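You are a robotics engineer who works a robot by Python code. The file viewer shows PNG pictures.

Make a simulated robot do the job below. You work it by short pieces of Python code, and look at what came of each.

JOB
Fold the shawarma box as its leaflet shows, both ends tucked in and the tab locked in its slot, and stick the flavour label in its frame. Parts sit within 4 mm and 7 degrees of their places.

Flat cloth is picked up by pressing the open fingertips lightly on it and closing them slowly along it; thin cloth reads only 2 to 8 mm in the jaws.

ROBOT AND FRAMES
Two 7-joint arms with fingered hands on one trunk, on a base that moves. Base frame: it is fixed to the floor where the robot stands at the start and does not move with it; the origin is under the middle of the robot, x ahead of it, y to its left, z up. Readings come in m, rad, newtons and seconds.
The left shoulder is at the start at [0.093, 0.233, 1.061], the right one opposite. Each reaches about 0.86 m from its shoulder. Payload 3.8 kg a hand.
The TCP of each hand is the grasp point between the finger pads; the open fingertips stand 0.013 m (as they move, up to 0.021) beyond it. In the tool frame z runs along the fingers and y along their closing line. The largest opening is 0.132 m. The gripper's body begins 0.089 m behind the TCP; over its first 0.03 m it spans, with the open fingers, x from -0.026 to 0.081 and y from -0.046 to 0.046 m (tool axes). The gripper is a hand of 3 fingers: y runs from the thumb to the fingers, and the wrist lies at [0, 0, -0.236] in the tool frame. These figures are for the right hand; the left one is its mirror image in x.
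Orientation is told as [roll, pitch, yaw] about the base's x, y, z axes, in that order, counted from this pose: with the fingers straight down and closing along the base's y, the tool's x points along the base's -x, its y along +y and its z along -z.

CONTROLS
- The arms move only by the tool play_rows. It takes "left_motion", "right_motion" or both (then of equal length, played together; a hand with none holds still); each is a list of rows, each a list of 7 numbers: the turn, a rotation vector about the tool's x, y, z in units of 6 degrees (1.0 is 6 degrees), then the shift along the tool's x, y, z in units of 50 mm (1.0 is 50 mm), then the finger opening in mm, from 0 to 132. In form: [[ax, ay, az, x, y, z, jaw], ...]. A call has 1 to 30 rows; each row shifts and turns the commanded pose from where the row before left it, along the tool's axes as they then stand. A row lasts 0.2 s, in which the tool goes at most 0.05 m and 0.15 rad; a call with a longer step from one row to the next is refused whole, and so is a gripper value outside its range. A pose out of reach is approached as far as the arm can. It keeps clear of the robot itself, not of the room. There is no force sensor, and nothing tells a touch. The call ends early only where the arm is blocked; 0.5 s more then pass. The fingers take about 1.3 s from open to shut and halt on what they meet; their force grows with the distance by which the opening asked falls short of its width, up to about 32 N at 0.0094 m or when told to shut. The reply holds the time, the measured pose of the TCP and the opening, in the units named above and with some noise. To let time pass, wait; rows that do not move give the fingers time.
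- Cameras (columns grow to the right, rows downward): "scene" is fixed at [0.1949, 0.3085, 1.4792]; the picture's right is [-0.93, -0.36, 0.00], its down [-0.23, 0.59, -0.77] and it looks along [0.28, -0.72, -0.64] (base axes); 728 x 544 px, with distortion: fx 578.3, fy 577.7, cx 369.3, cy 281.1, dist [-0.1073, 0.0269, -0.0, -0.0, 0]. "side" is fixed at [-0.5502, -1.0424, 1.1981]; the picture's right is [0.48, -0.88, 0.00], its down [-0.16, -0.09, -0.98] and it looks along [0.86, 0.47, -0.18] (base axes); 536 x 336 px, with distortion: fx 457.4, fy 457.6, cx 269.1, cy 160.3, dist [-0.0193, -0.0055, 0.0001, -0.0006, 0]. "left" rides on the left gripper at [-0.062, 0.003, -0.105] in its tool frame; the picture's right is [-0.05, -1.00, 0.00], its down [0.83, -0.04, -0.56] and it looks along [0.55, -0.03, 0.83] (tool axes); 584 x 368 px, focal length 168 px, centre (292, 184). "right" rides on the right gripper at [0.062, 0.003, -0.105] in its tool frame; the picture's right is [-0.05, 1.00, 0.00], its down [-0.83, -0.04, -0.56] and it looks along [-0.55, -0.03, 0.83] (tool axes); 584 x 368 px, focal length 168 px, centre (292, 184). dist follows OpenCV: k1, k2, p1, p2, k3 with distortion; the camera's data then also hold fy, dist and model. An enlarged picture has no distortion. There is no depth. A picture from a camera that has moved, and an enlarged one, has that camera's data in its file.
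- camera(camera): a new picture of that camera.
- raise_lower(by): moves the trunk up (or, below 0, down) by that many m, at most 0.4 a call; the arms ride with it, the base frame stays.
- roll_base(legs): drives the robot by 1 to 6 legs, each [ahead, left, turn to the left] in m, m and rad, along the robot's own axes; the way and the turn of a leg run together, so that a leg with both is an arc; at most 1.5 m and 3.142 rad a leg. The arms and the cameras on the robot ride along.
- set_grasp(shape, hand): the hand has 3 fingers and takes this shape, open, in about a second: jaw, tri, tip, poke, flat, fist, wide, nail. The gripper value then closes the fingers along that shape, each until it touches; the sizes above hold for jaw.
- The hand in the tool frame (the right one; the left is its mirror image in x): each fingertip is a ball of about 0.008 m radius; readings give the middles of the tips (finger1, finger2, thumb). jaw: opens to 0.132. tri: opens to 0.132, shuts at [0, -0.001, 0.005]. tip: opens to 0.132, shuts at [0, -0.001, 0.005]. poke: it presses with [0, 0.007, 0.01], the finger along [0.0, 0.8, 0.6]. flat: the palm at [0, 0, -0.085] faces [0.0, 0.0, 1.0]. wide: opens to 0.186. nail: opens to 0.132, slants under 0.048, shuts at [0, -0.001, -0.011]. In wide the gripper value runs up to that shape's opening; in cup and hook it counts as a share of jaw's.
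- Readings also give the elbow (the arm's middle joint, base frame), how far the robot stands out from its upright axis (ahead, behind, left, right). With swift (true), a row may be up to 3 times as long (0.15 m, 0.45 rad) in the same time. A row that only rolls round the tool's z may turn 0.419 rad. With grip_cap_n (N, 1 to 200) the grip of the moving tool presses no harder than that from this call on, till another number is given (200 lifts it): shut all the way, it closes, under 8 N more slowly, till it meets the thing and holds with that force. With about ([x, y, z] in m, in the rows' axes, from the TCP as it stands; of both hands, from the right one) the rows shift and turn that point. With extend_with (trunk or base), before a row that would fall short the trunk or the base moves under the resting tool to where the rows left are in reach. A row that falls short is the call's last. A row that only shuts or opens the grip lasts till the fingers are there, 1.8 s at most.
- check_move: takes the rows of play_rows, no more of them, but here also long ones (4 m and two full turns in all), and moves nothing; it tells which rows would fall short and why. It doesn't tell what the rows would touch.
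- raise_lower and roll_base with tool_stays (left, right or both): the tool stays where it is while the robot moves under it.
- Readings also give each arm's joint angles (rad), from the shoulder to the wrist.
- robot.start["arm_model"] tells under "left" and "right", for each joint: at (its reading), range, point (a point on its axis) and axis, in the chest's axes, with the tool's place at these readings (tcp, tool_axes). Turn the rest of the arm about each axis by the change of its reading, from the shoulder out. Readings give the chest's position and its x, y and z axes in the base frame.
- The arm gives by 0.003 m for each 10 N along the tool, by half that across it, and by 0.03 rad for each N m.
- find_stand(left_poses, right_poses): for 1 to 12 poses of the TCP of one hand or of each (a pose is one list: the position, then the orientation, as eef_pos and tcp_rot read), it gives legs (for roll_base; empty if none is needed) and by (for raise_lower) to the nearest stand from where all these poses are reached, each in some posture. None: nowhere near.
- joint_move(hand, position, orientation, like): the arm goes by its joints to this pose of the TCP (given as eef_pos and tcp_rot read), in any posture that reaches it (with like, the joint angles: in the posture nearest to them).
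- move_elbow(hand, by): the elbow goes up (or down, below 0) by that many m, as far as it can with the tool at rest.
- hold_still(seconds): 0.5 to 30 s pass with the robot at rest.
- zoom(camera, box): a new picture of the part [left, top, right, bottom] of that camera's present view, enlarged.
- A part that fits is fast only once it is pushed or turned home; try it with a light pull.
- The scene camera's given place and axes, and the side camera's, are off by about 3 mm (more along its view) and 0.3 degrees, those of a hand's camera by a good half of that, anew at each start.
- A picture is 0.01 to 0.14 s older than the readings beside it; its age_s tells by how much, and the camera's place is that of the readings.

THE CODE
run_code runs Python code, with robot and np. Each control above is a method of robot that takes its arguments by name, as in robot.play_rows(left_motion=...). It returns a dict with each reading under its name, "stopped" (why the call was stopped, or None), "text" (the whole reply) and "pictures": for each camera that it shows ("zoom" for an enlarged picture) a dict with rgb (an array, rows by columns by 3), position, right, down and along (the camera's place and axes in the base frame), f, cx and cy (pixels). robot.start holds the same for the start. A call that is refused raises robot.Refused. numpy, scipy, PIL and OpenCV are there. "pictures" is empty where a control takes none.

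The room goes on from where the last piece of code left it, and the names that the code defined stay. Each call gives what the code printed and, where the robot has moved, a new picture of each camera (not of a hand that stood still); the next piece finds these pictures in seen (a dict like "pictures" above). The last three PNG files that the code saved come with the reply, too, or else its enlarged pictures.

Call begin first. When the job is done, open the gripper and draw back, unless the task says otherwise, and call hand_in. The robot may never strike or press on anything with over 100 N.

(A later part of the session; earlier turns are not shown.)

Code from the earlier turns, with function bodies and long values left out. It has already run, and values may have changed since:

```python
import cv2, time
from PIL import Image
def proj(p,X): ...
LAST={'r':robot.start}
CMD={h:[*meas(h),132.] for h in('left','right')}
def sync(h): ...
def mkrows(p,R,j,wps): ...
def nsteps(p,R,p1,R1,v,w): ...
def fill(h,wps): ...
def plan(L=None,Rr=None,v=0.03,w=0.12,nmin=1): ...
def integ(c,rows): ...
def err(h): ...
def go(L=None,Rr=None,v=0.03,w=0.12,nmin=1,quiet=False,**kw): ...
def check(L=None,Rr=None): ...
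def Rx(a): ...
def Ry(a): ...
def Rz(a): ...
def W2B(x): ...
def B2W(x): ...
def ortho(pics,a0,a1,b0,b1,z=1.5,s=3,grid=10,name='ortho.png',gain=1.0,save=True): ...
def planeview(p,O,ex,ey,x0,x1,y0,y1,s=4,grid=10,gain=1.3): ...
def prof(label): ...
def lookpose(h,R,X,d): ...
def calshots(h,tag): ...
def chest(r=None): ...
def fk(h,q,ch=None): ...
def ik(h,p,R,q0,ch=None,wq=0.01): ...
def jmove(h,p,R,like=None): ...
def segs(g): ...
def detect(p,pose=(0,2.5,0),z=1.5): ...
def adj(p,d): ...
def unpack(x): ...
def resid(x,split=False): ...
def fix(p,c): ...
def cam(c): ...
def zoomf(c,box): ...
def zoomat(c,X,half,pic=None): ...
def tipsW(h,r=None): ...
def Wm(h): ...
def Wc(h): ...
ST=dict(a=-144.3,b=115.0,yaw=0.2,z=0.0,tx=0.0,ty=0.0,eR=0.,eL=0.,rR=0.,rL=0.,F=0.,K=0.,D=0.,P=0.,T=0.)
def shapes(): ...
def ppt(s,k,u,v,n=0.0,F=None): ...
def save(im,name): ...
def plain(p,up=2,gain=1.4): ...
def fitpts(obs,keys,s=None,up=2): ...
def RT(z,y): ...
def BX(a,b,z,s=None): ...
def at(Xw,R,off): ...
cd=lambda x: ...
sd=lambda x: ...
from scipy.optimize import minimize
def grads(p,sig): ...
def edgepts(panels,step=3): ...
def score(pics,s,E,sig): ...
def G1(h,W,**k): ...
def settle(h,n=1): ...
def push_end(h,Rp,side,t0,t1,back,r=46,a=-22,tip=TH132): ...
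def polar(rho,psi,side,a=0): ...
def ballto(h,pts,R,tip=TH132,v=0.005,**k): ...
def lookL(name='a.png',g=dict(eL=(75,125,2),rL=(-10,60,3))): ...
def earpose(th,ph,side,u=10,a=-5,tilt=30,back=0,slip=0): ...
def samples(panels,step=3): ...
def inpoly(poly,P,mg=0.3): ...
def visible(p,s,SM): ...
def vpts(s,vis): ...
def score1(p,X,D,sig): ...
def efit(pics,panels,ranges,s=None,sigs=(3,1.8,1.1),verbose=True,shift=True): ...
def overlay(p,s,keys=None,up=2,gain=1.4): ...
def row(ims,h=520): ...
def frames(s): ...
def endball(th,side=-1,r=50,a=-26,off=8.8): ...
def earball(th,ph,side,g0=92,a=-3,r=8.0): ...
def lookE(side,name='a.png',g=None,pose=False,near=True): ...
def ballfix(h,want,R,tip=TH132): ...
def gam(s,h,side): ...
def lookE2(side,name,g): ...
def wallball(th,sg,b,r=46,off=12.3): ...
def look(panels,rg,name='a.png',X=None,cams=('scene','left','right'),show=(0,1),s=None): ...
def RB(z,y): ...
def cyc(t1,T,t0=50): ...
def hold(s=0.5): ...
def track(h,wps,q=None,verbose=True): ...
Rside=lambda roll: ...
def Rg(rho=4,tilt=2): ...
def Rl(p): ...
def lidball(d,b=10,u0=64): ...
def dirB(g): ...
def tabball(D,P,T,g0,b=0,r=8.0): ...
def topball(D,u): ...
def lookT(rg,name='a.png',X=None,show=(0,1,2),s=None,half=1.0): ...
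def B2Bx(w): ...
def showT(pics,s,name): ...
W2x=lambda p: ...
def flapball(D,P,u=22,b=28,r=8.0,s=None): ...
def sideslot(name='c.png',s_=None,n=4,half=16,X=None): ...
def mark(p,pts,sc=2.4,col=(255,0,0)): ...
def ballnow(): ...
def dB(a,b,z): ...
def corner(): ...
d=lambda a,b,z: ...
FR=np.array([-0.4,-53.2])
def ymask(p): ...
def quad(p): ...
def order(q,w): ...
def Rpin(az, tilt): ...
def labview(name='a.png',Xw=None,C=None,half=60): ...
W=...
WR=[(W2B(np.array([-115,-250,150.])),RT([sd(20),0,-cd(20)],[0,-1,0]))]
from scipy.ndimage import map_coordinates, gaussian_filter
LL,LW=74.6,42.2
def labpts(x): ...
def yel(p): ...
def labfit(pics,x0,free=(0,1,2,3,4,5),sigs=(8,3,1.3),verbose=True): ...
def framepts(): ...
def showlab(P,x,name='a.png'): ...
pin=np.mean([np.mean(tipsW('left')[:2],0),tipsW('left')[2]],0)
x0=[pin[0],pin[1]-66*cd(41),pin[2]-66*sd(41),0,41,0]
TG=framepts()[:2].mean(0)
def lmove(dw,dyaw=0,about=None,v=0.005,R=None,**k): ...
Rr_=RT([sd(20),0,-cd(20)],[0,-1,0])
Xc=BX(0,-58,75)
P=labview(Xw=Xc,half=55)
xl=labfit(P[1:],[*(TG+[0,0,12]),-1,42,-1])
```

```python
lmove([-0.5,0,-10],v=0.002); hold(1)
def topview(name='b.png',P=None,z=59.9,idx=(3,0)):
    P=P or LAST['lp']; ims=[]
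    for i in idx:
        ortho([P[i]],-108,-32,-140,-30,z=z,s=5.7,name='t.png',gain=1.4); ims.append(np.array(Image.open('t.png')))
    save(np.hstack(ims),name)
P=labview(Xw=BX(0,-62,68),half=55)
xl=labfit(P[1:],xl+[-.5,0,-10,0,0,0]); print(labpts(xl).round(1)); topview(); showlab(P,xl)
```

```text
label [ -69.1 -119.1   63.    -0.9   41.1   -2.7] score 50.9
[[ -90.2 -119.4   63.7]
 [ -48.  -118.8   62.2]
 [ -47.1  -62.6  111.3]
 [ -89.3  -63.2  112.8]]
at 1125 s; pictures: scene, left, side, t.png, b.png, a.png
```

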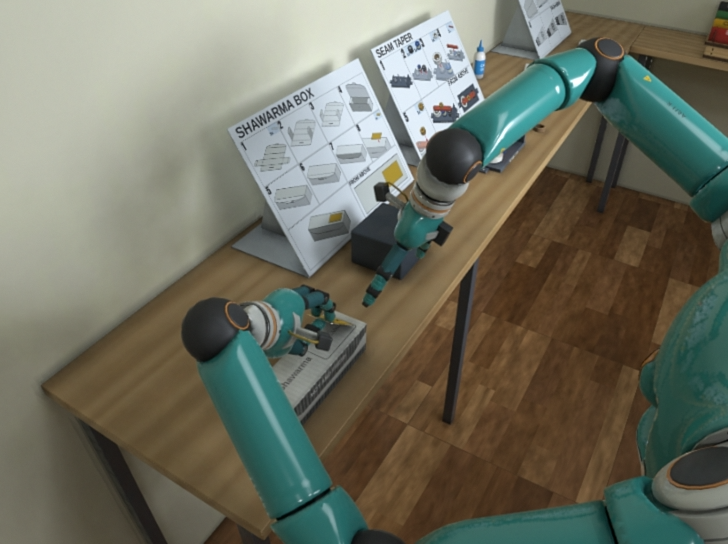

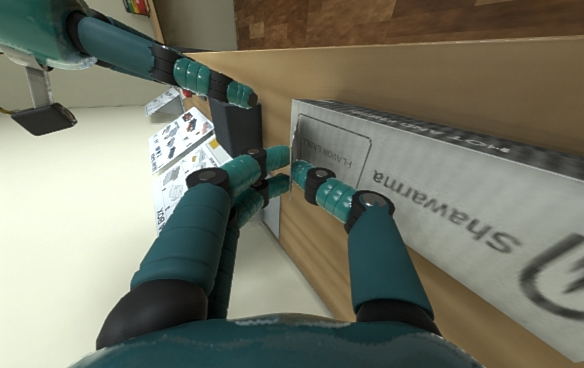

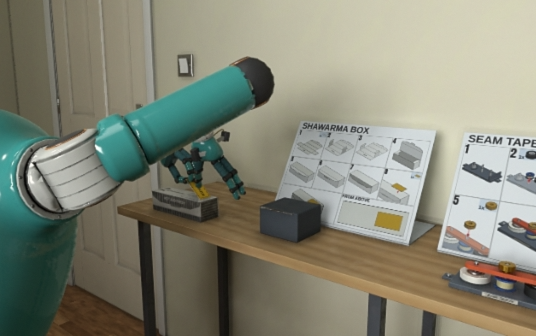

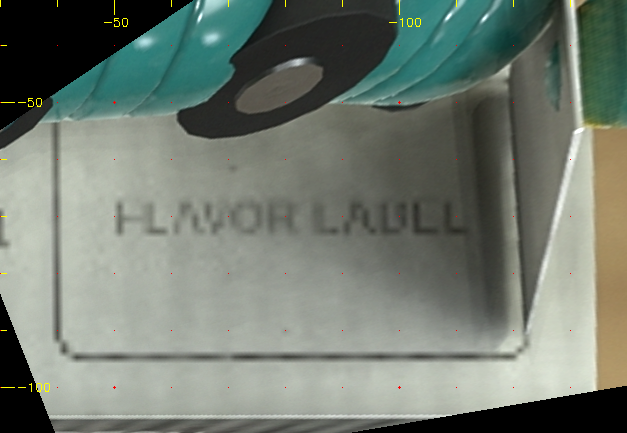

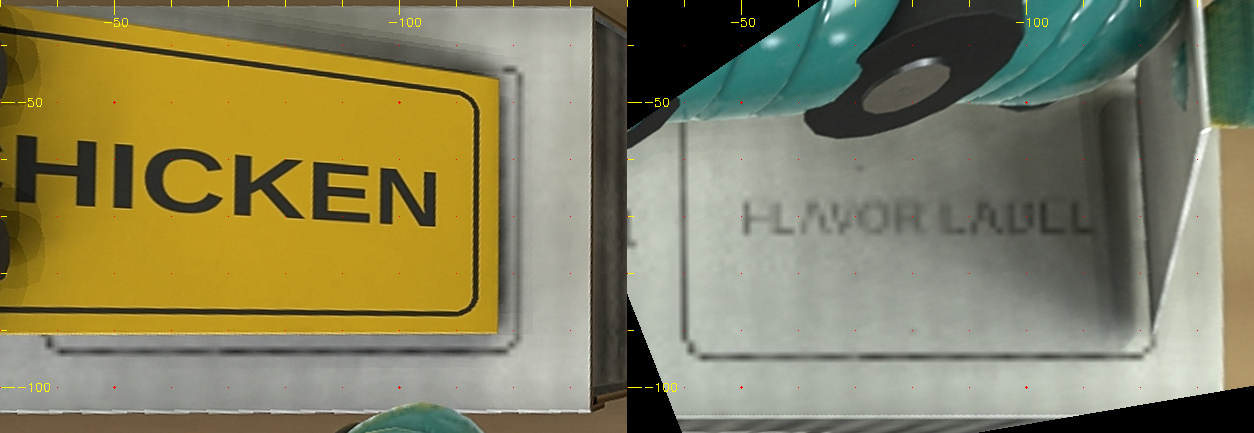

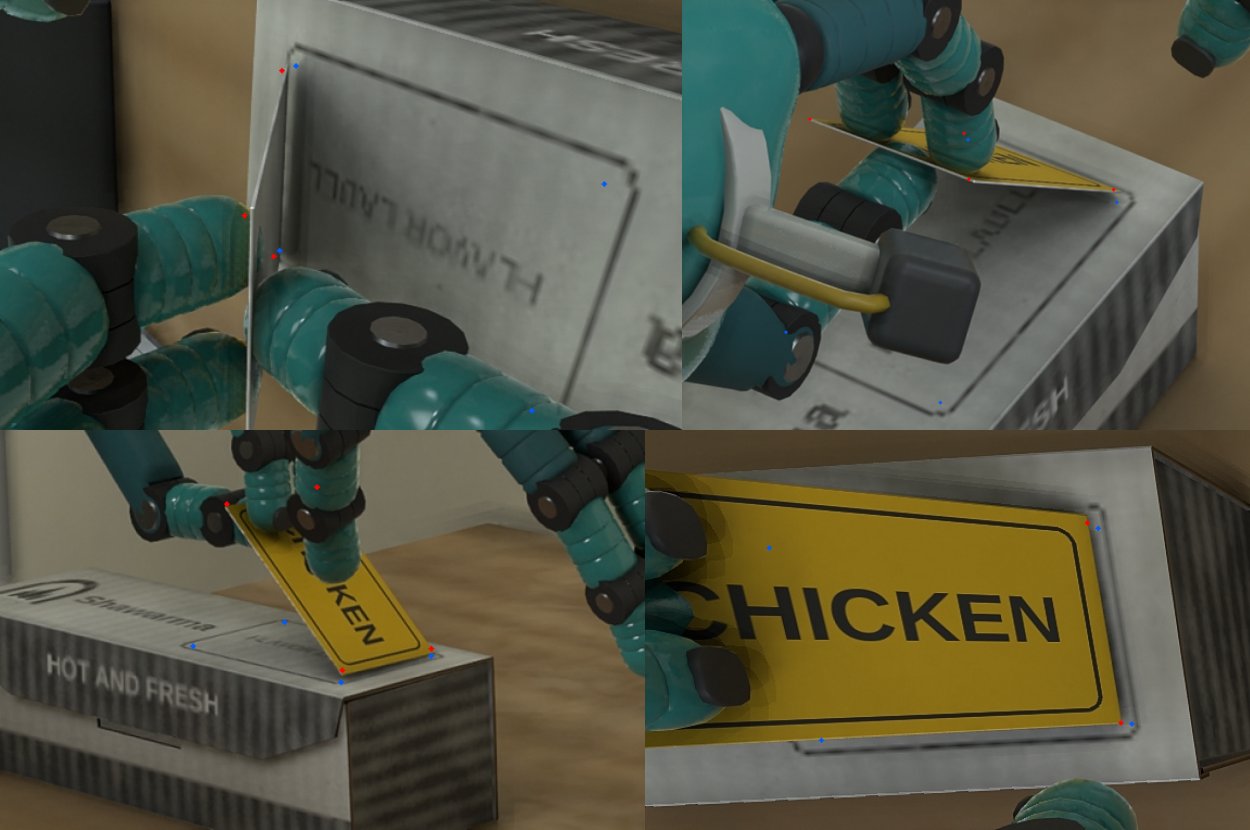

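```python
LL,LW=76.0,43.3
xl=labfit(P[1:],xl)
def pinW():
    t=tipsW('left'); return (np.mean(t[:2],0)+t[2])/2
print(pinW(),np.linalg.norm(pinW()-xl[:3]))
lmove([-0.6,0,-2.2],v=0.001)
Ra=67.3; th=41.5
for t2 in (38,34,31,28):
    lmove([0,Ra*(cd(t2)-cd(th)),Ra*(sd(t2)-sd(th))],v=0.0015); th=t2
hold(0.5)
P=labview(Xw=BX(0,-58,68),half=58)
xl=labfit(P[1:],[*TG,-0.5,29,0]); print(labpts(xl).round(1),pinW()); topview(); showlab(P,xl)
```

```text
label [ -68.7 -119.1   62.9   -1.2   40.3   -3.5] score 51.3
[-69.2655 -68.0496 105.8356] 66.68148940086024
label [ -68.1 -120.    62.1    0.    25.9    1.4] score 63.0
[[ -89.8 -119.7   61.7]
 [ -46.5 -120.2   62.6]
 [ -46.5  -51.8   95.8]
 [ -89.8  -51.3   94.8]] [-69.6582 -59.4877  90.6356]
at 1131 s; pictures: scene, left, side, t.png, b.png, a.png
```

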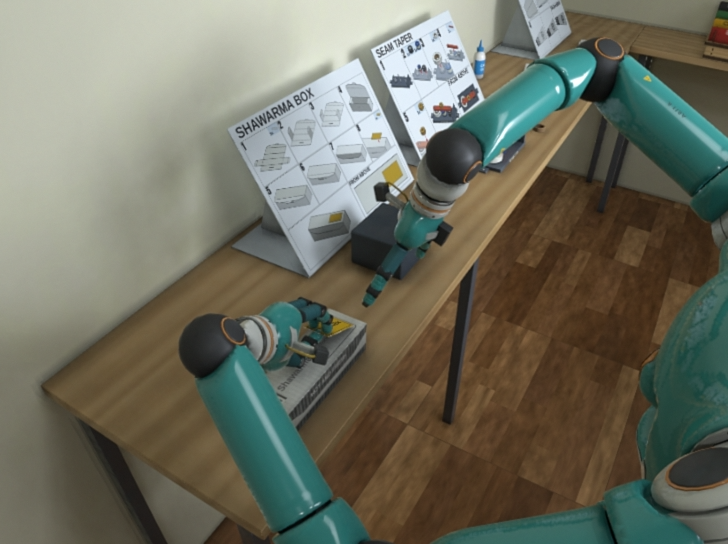

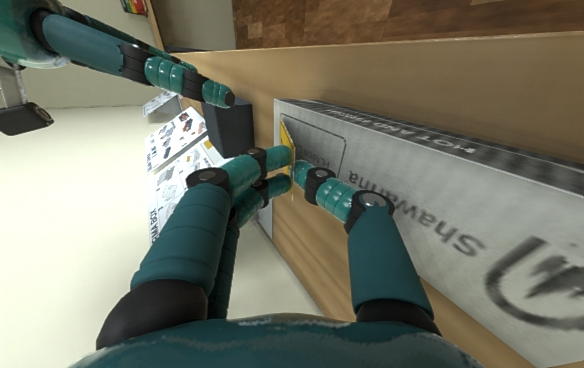

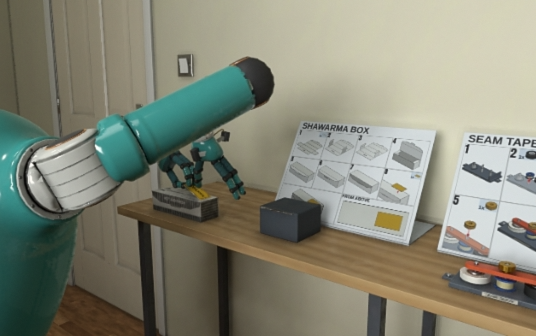

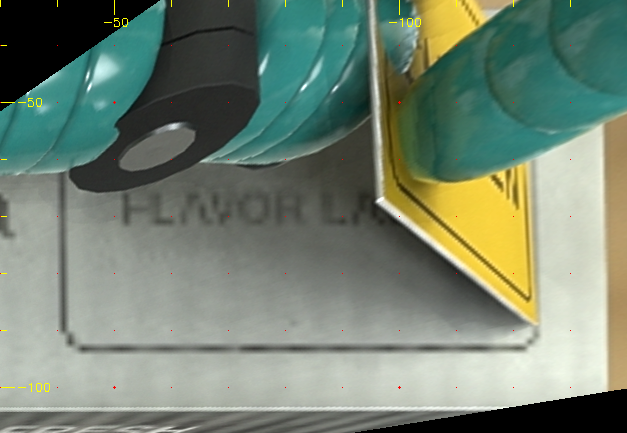

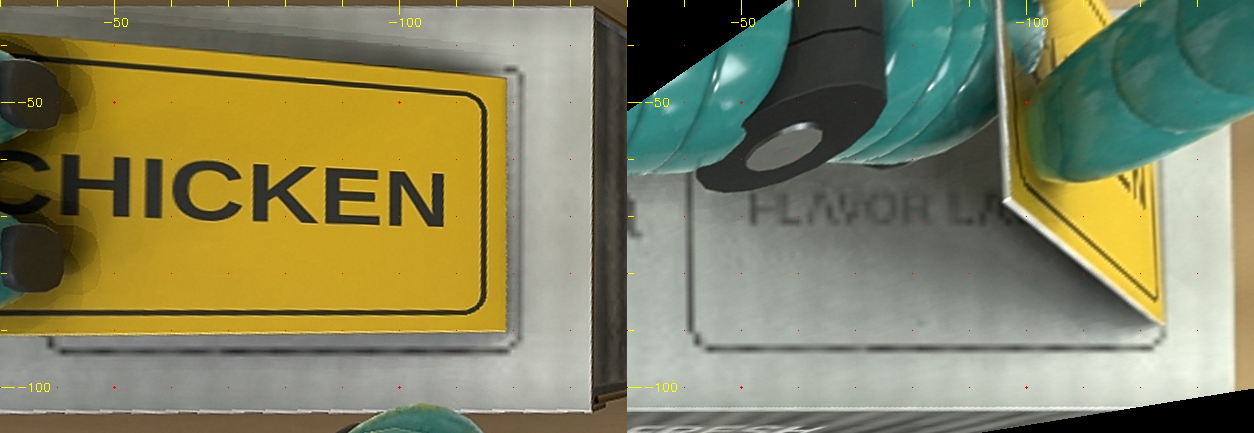

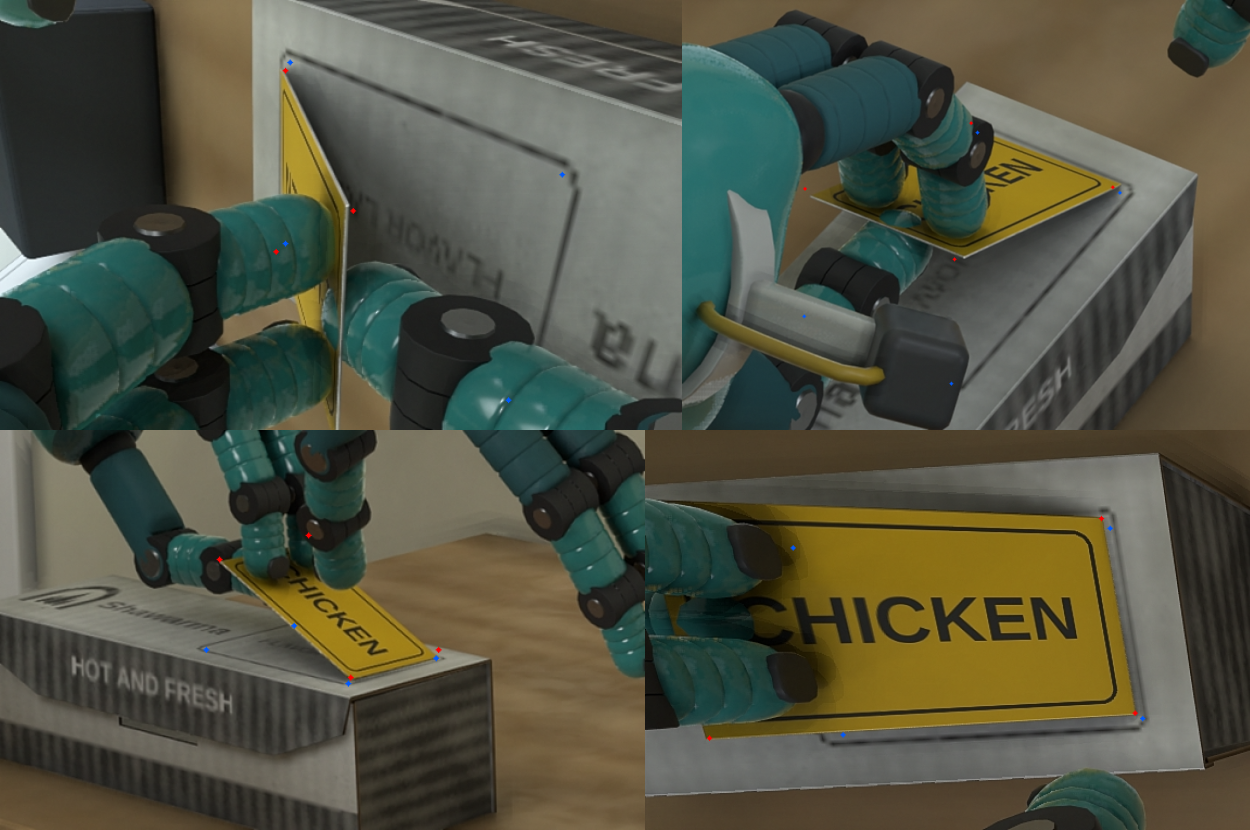

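```python
for t2 in (25,22,19.5):
    lmove([-0.45,Ra*(cd(t2)-cd(th))+0.15,Ra*(sd(t2)-sd(th))],v=0.0012); th=t2
hold(0.5)
P=labview(Xw=BX(0,-50,68),half=62)
xl=labfit(P[1:],[*TG,-0.5,19,0]); print(labpts(xl).round(1),pinW(),np.round(tipsW('left'),1)); topview(idx=(3,1)); showlab(P,xl)
```

```text
label [ -69.  -119.    61.9    1.    15.9   -1. ] score 60.7
[[ -90.6 -119.4   62.2]
 [ -47.3 -118.5   61.5]
 [ -48.6  -45.4   82.3]
 [ -91.9  -46.3   83. ]] [-71.2707 -54.3896  81.6356] [[-82.8 -59.7  87.9]
 [-59.1 -58.5  86.5]
 [-71.6 -49.7  76.1]]
at 1134 s; pictures: scene, left, side, t.png, b.png, a.png
```

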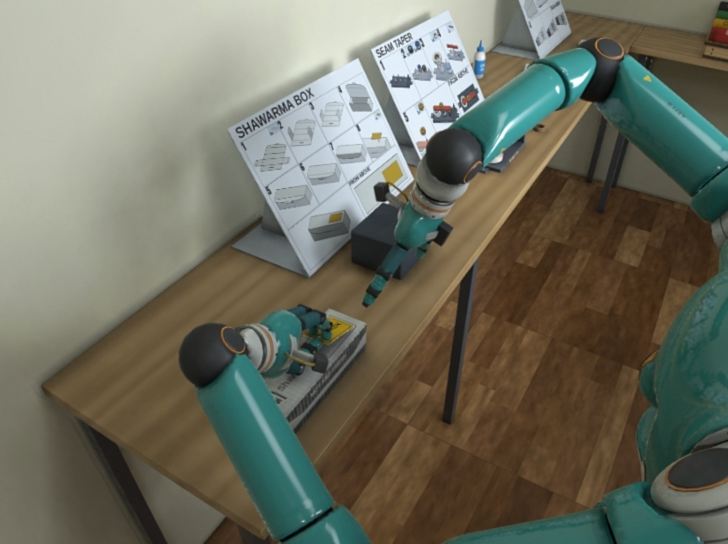

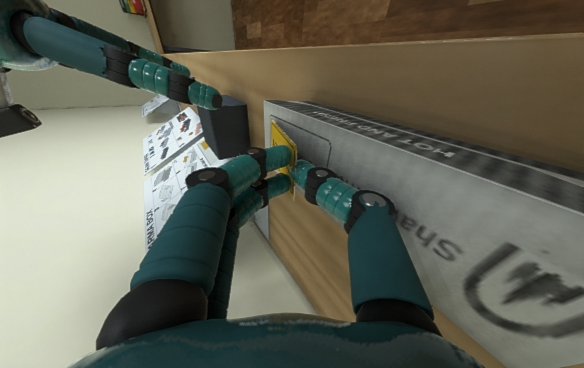

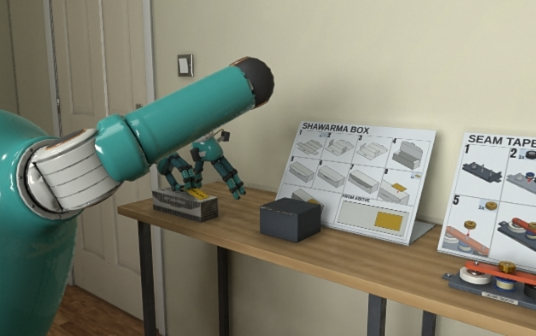

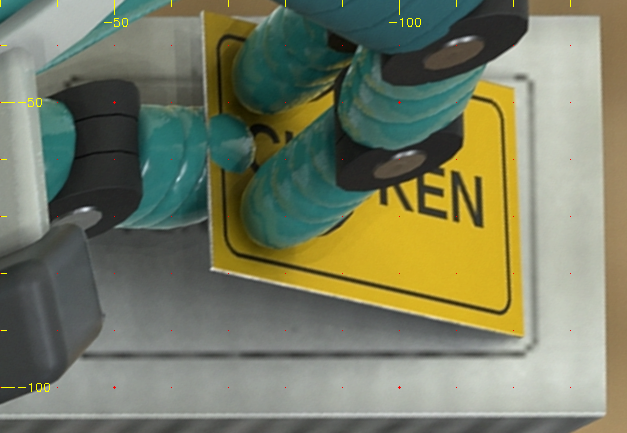

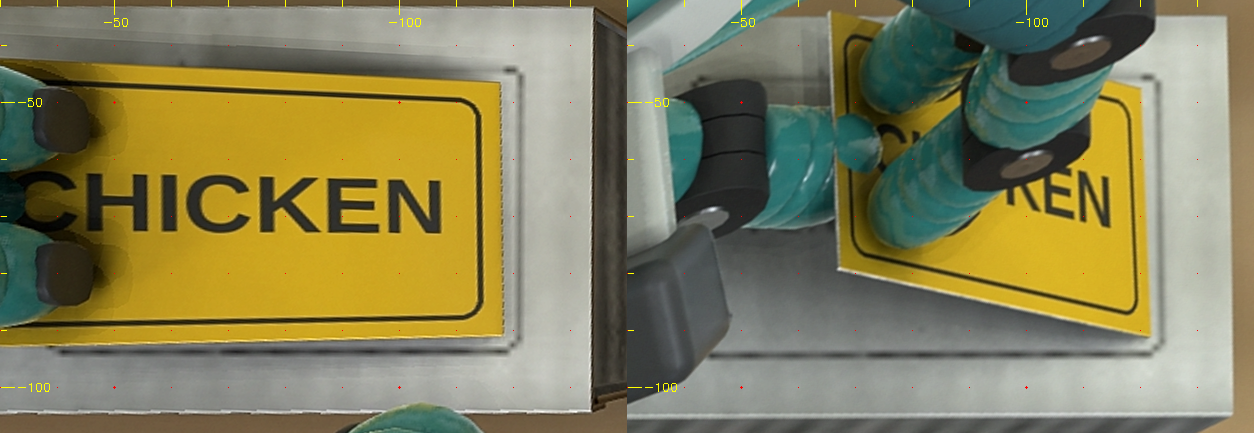

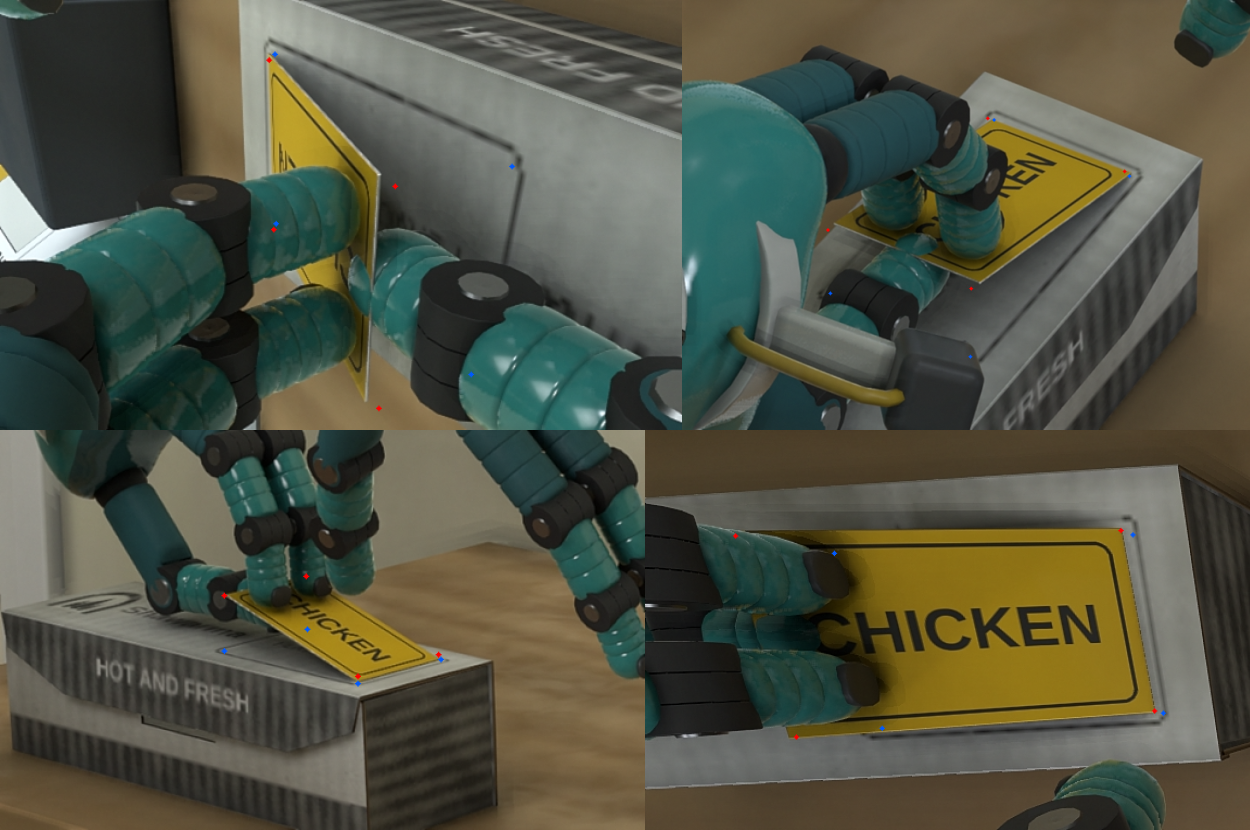

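```python
p=Wc('left'); R=CMD['left'][1]
G1('left',[(W2B(p+np.array([0.8,-2.0,0.3])),R,4.5)],nmin=6,quiet=True); hold(1.0)
print(LAST['r']['left_gripper_width'],np.round(tipsW('left'),1))
P=labview(Xw=BX(0,-50,68),half=62)
topview(idx=(3,1))
```

```text
0.0036 [[-83.5 -64.7  89.4]
 [-59.6 -63.7  88.8]
 [-72.  -51.8  72.5]]
at 1136 s; pictures: scene, left, side, a.png, t.png, b.png
```

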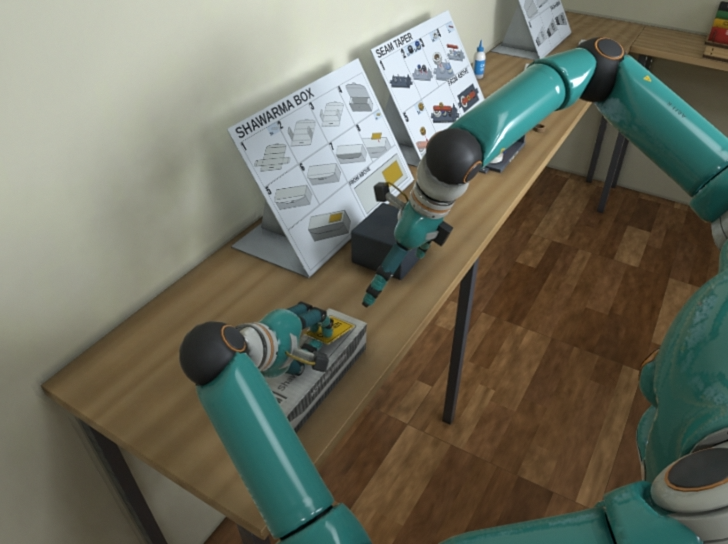

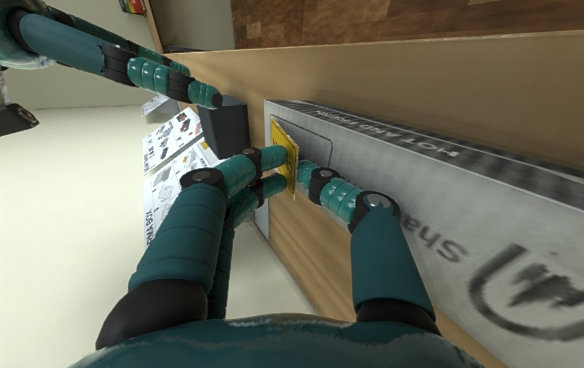

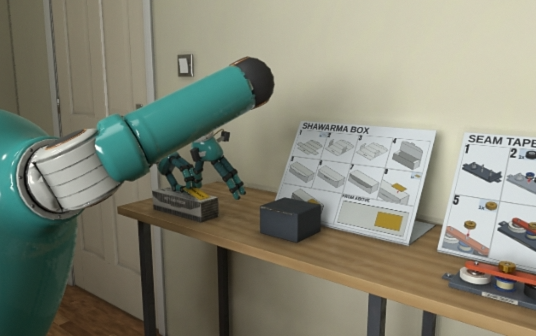

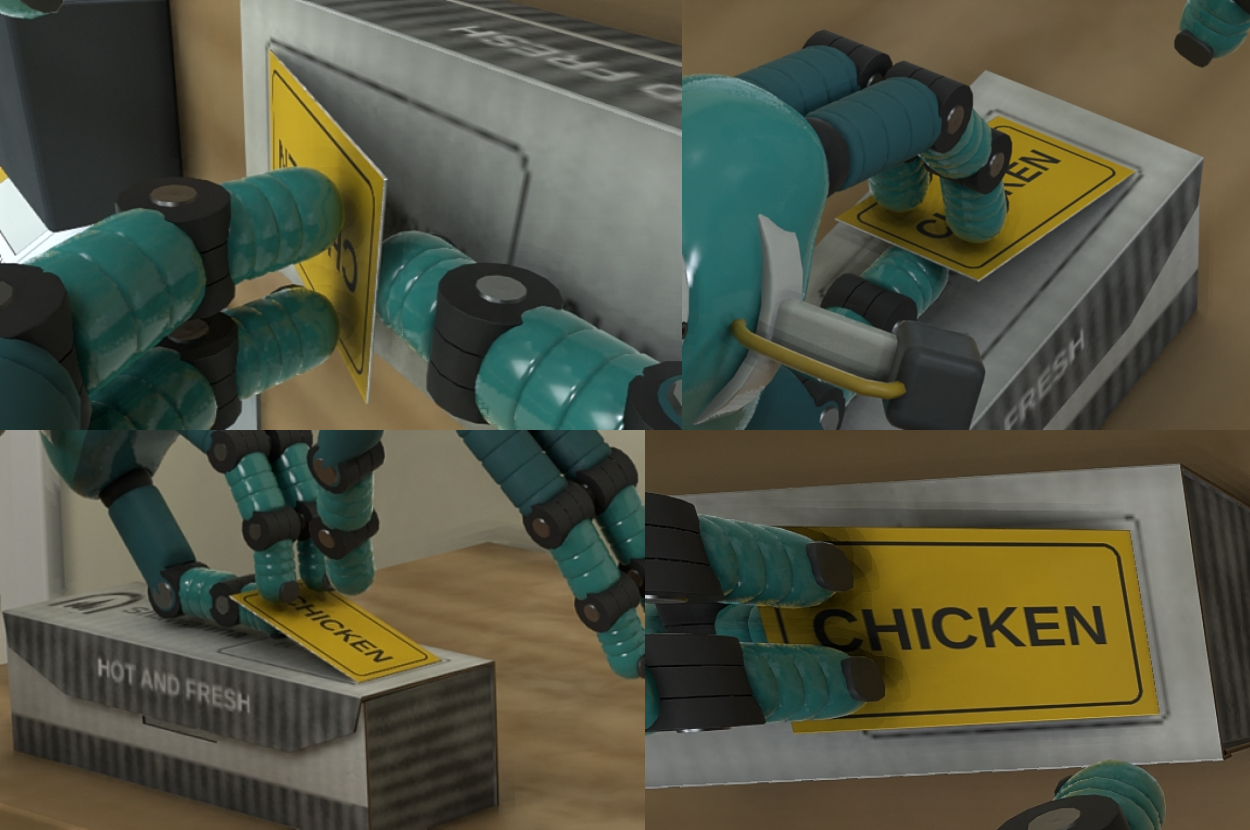

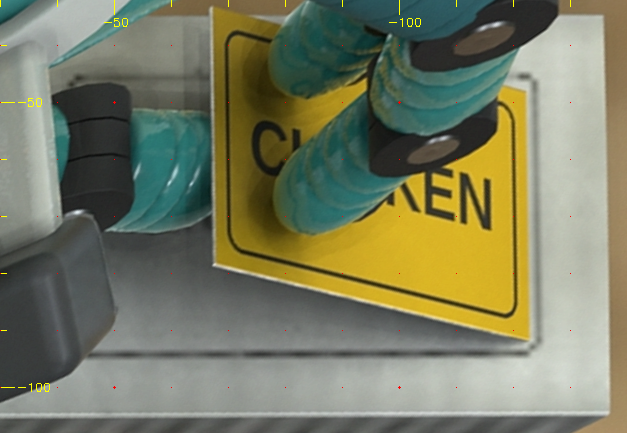

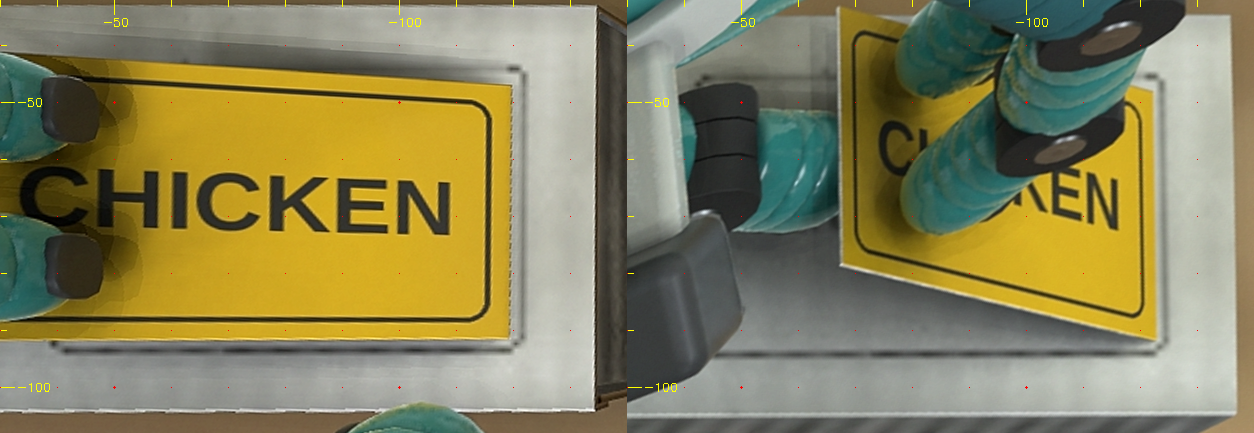

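```python
lmove([0,2.2,0.3],v=0.0008); hold(0.7)
print(np.round(tipsW('left'),1))
P=labview(Xw=BX(0,-50,68),half=62)
topview(idx=(3,1))
```

```text
[[-82.5 -62.2  89.6]
 [-58.6 -61.2  89. ]
 [-71.  -49.3  72.7]]
at 1138 s; pictures: scene, side, a.png, t.png, b.png
```

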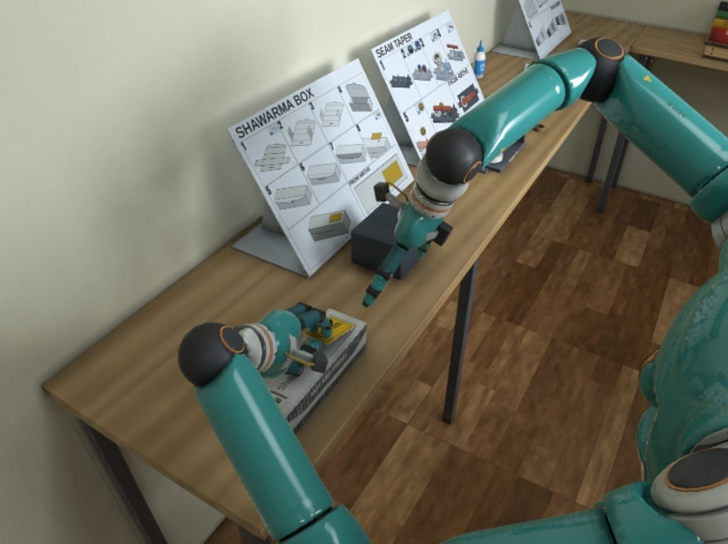

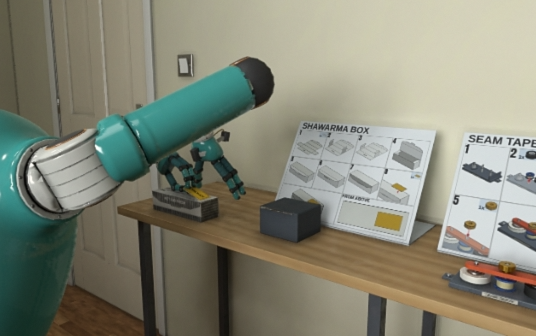

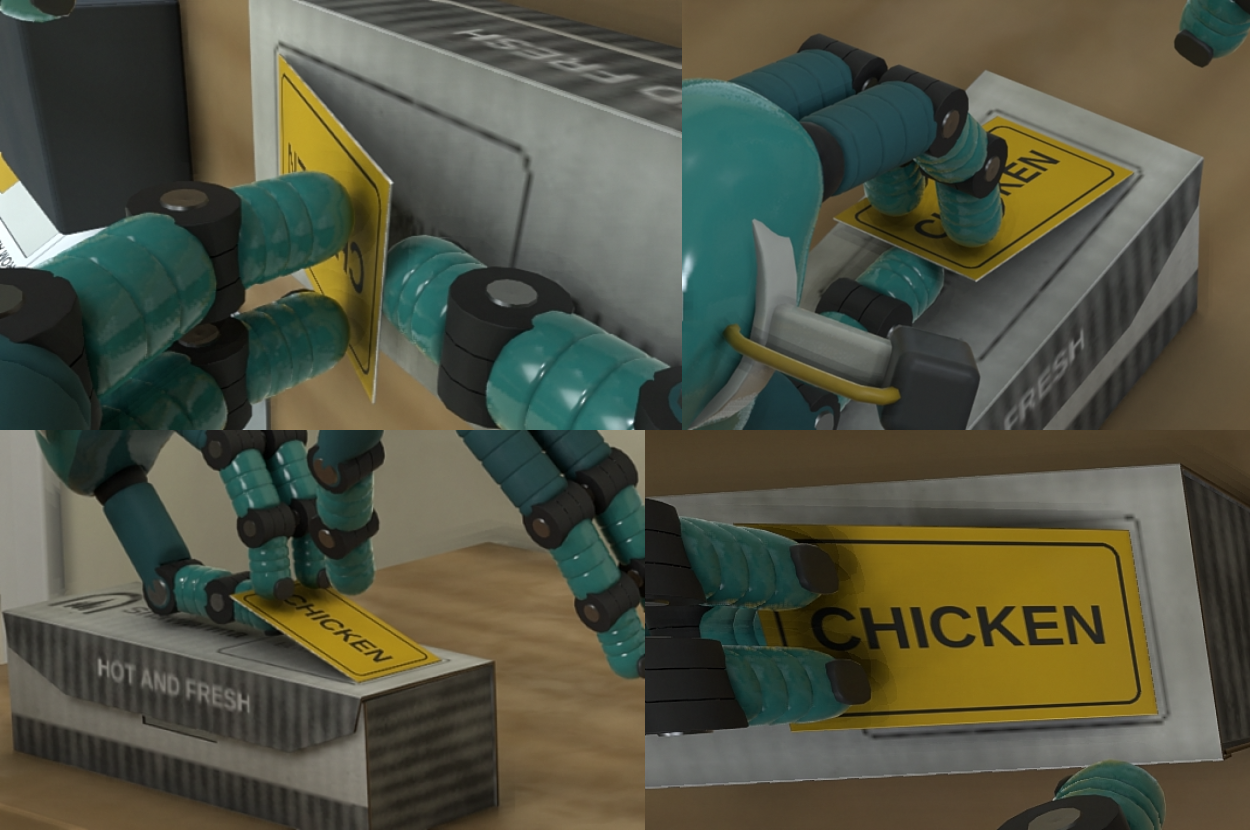

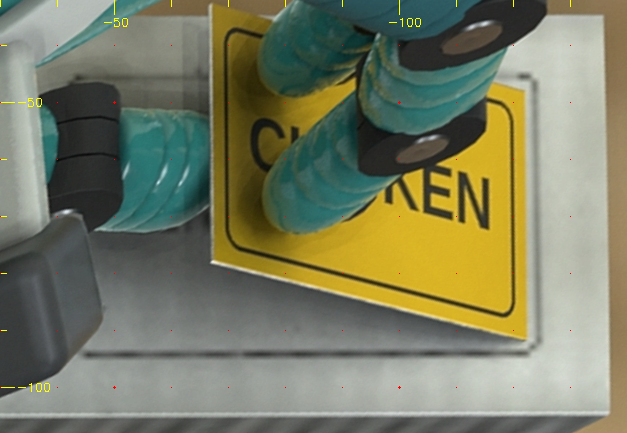

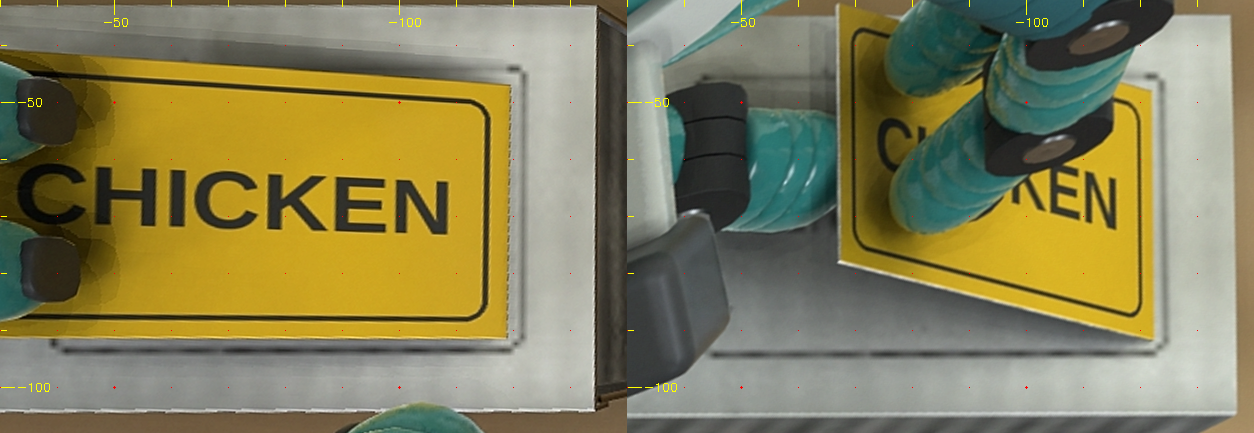

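```python
p=Wc('left'); R=CMD['left'][1]
G1('left',[(W2B(p+np.array([0,44,4.0])),R),(W2B(p+np.array([0,64,24.0])),R)],v=0.046,quiet=True); hold(1.0)
P=labview(Xw=BX(0,-52,60),half=55)
topview(idx=(3,1))
```

```text
at 1140 s; pictures: scene, left, side, a.png, t.png, b.png
```

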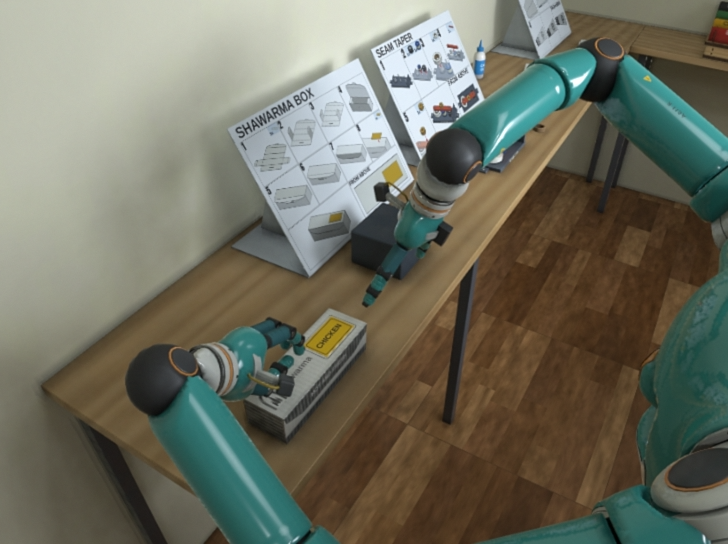

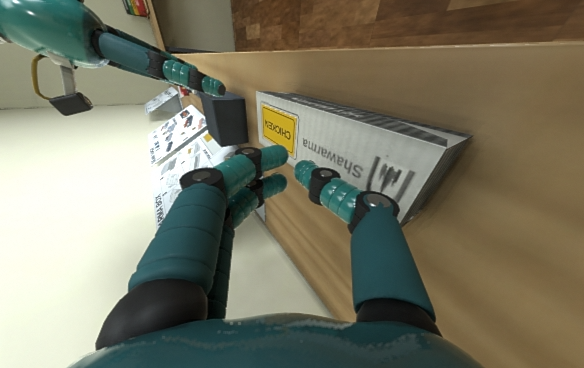

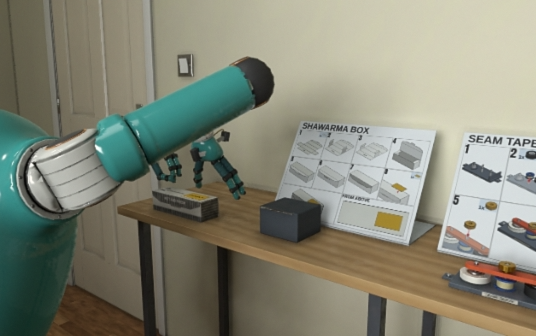

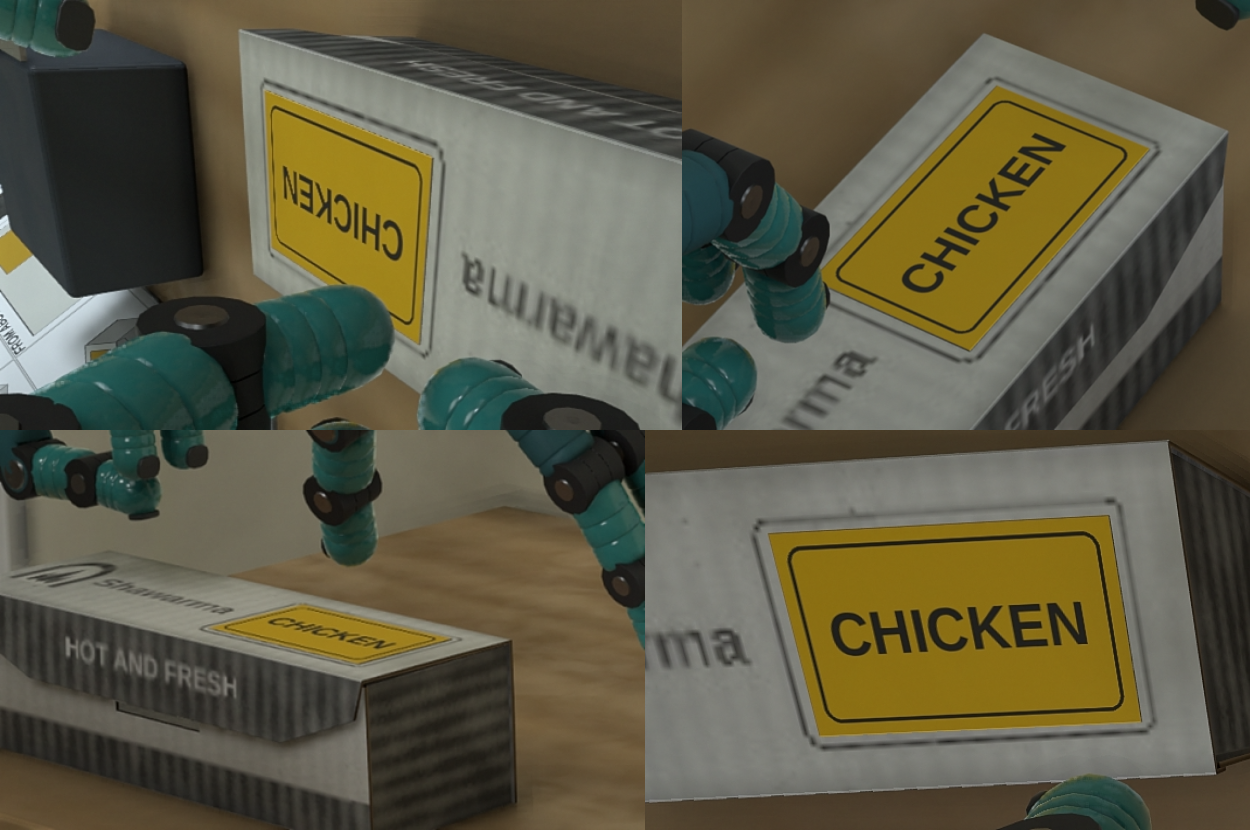

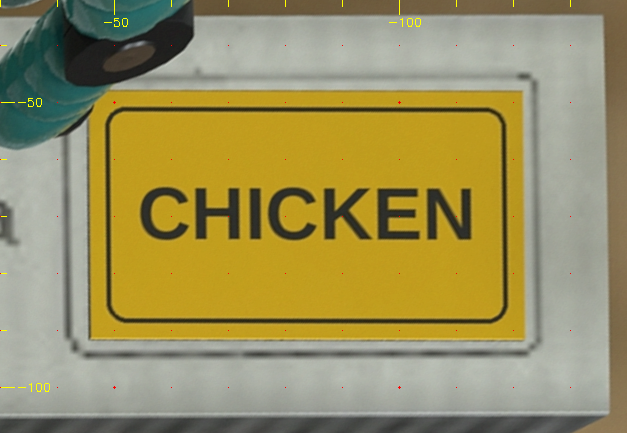

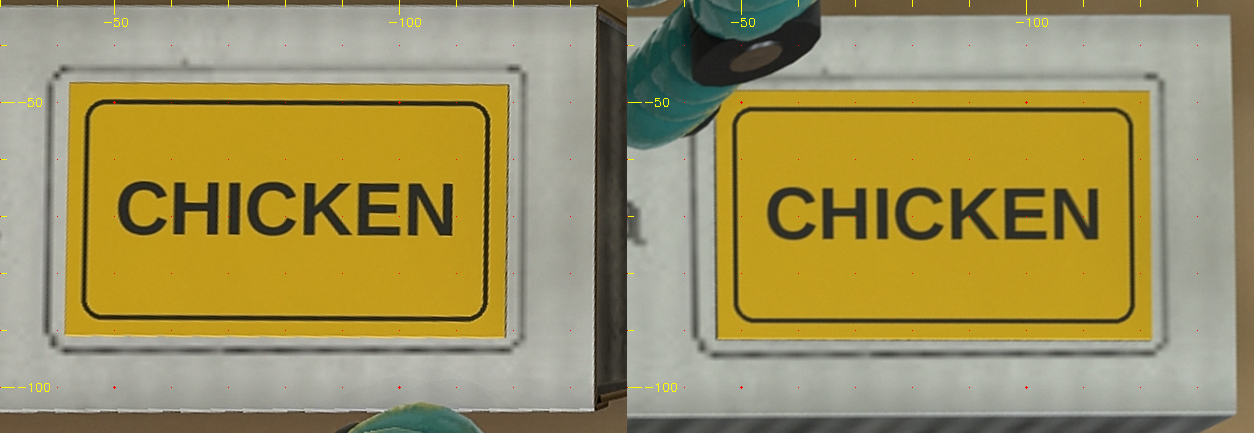

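```python
p=Wc('left'); R=CMD['left'][1]
G1('left',[(W2B(p+np.array([-10,60,50.0])),R,30)],v=0.015,quiet=True)
ST['b']-=0.6
def lab(a,b,h): return BX(FR[0]+a,FR[1]+b,59.9+0.4+8+h)
ballto('right',[lab(0,0,35),lab(0,0,6)],Rr_,v=0.008); settle('right',2)
print(B2Bx(tipsW('right')[2]),err('right'))
ballto('right',[lab(0,0,0),lab(0,0,-5)],Rr_,v=0.0012); hold(2.5)
print(B2Bx(tipsW('right')[2]),err('right'),LAST['r']['right_fingertips'])
P=labview(Xw=BX(0,-52,60),half=55)
```

```text
[ -0.8902 -51.6518  76.8736] (array([-0.4208, -0.195 ,  1.4654]), array([0.2227, 0.0226, 0.0176]))
[ -1.3182 -53.1158  68.0168] (array([-0.9208,  0.505 ,  3.7654]), array([ 0.7425, -0.1298, -0.1302])) [[0.0119, 0.0743, 0.005], [-0.0124, 0.0738, 0.0047], [-0.0001, -0.0749, 0.0044]]
at 1151 s; pictures: scene, right, left, side, a.png
```

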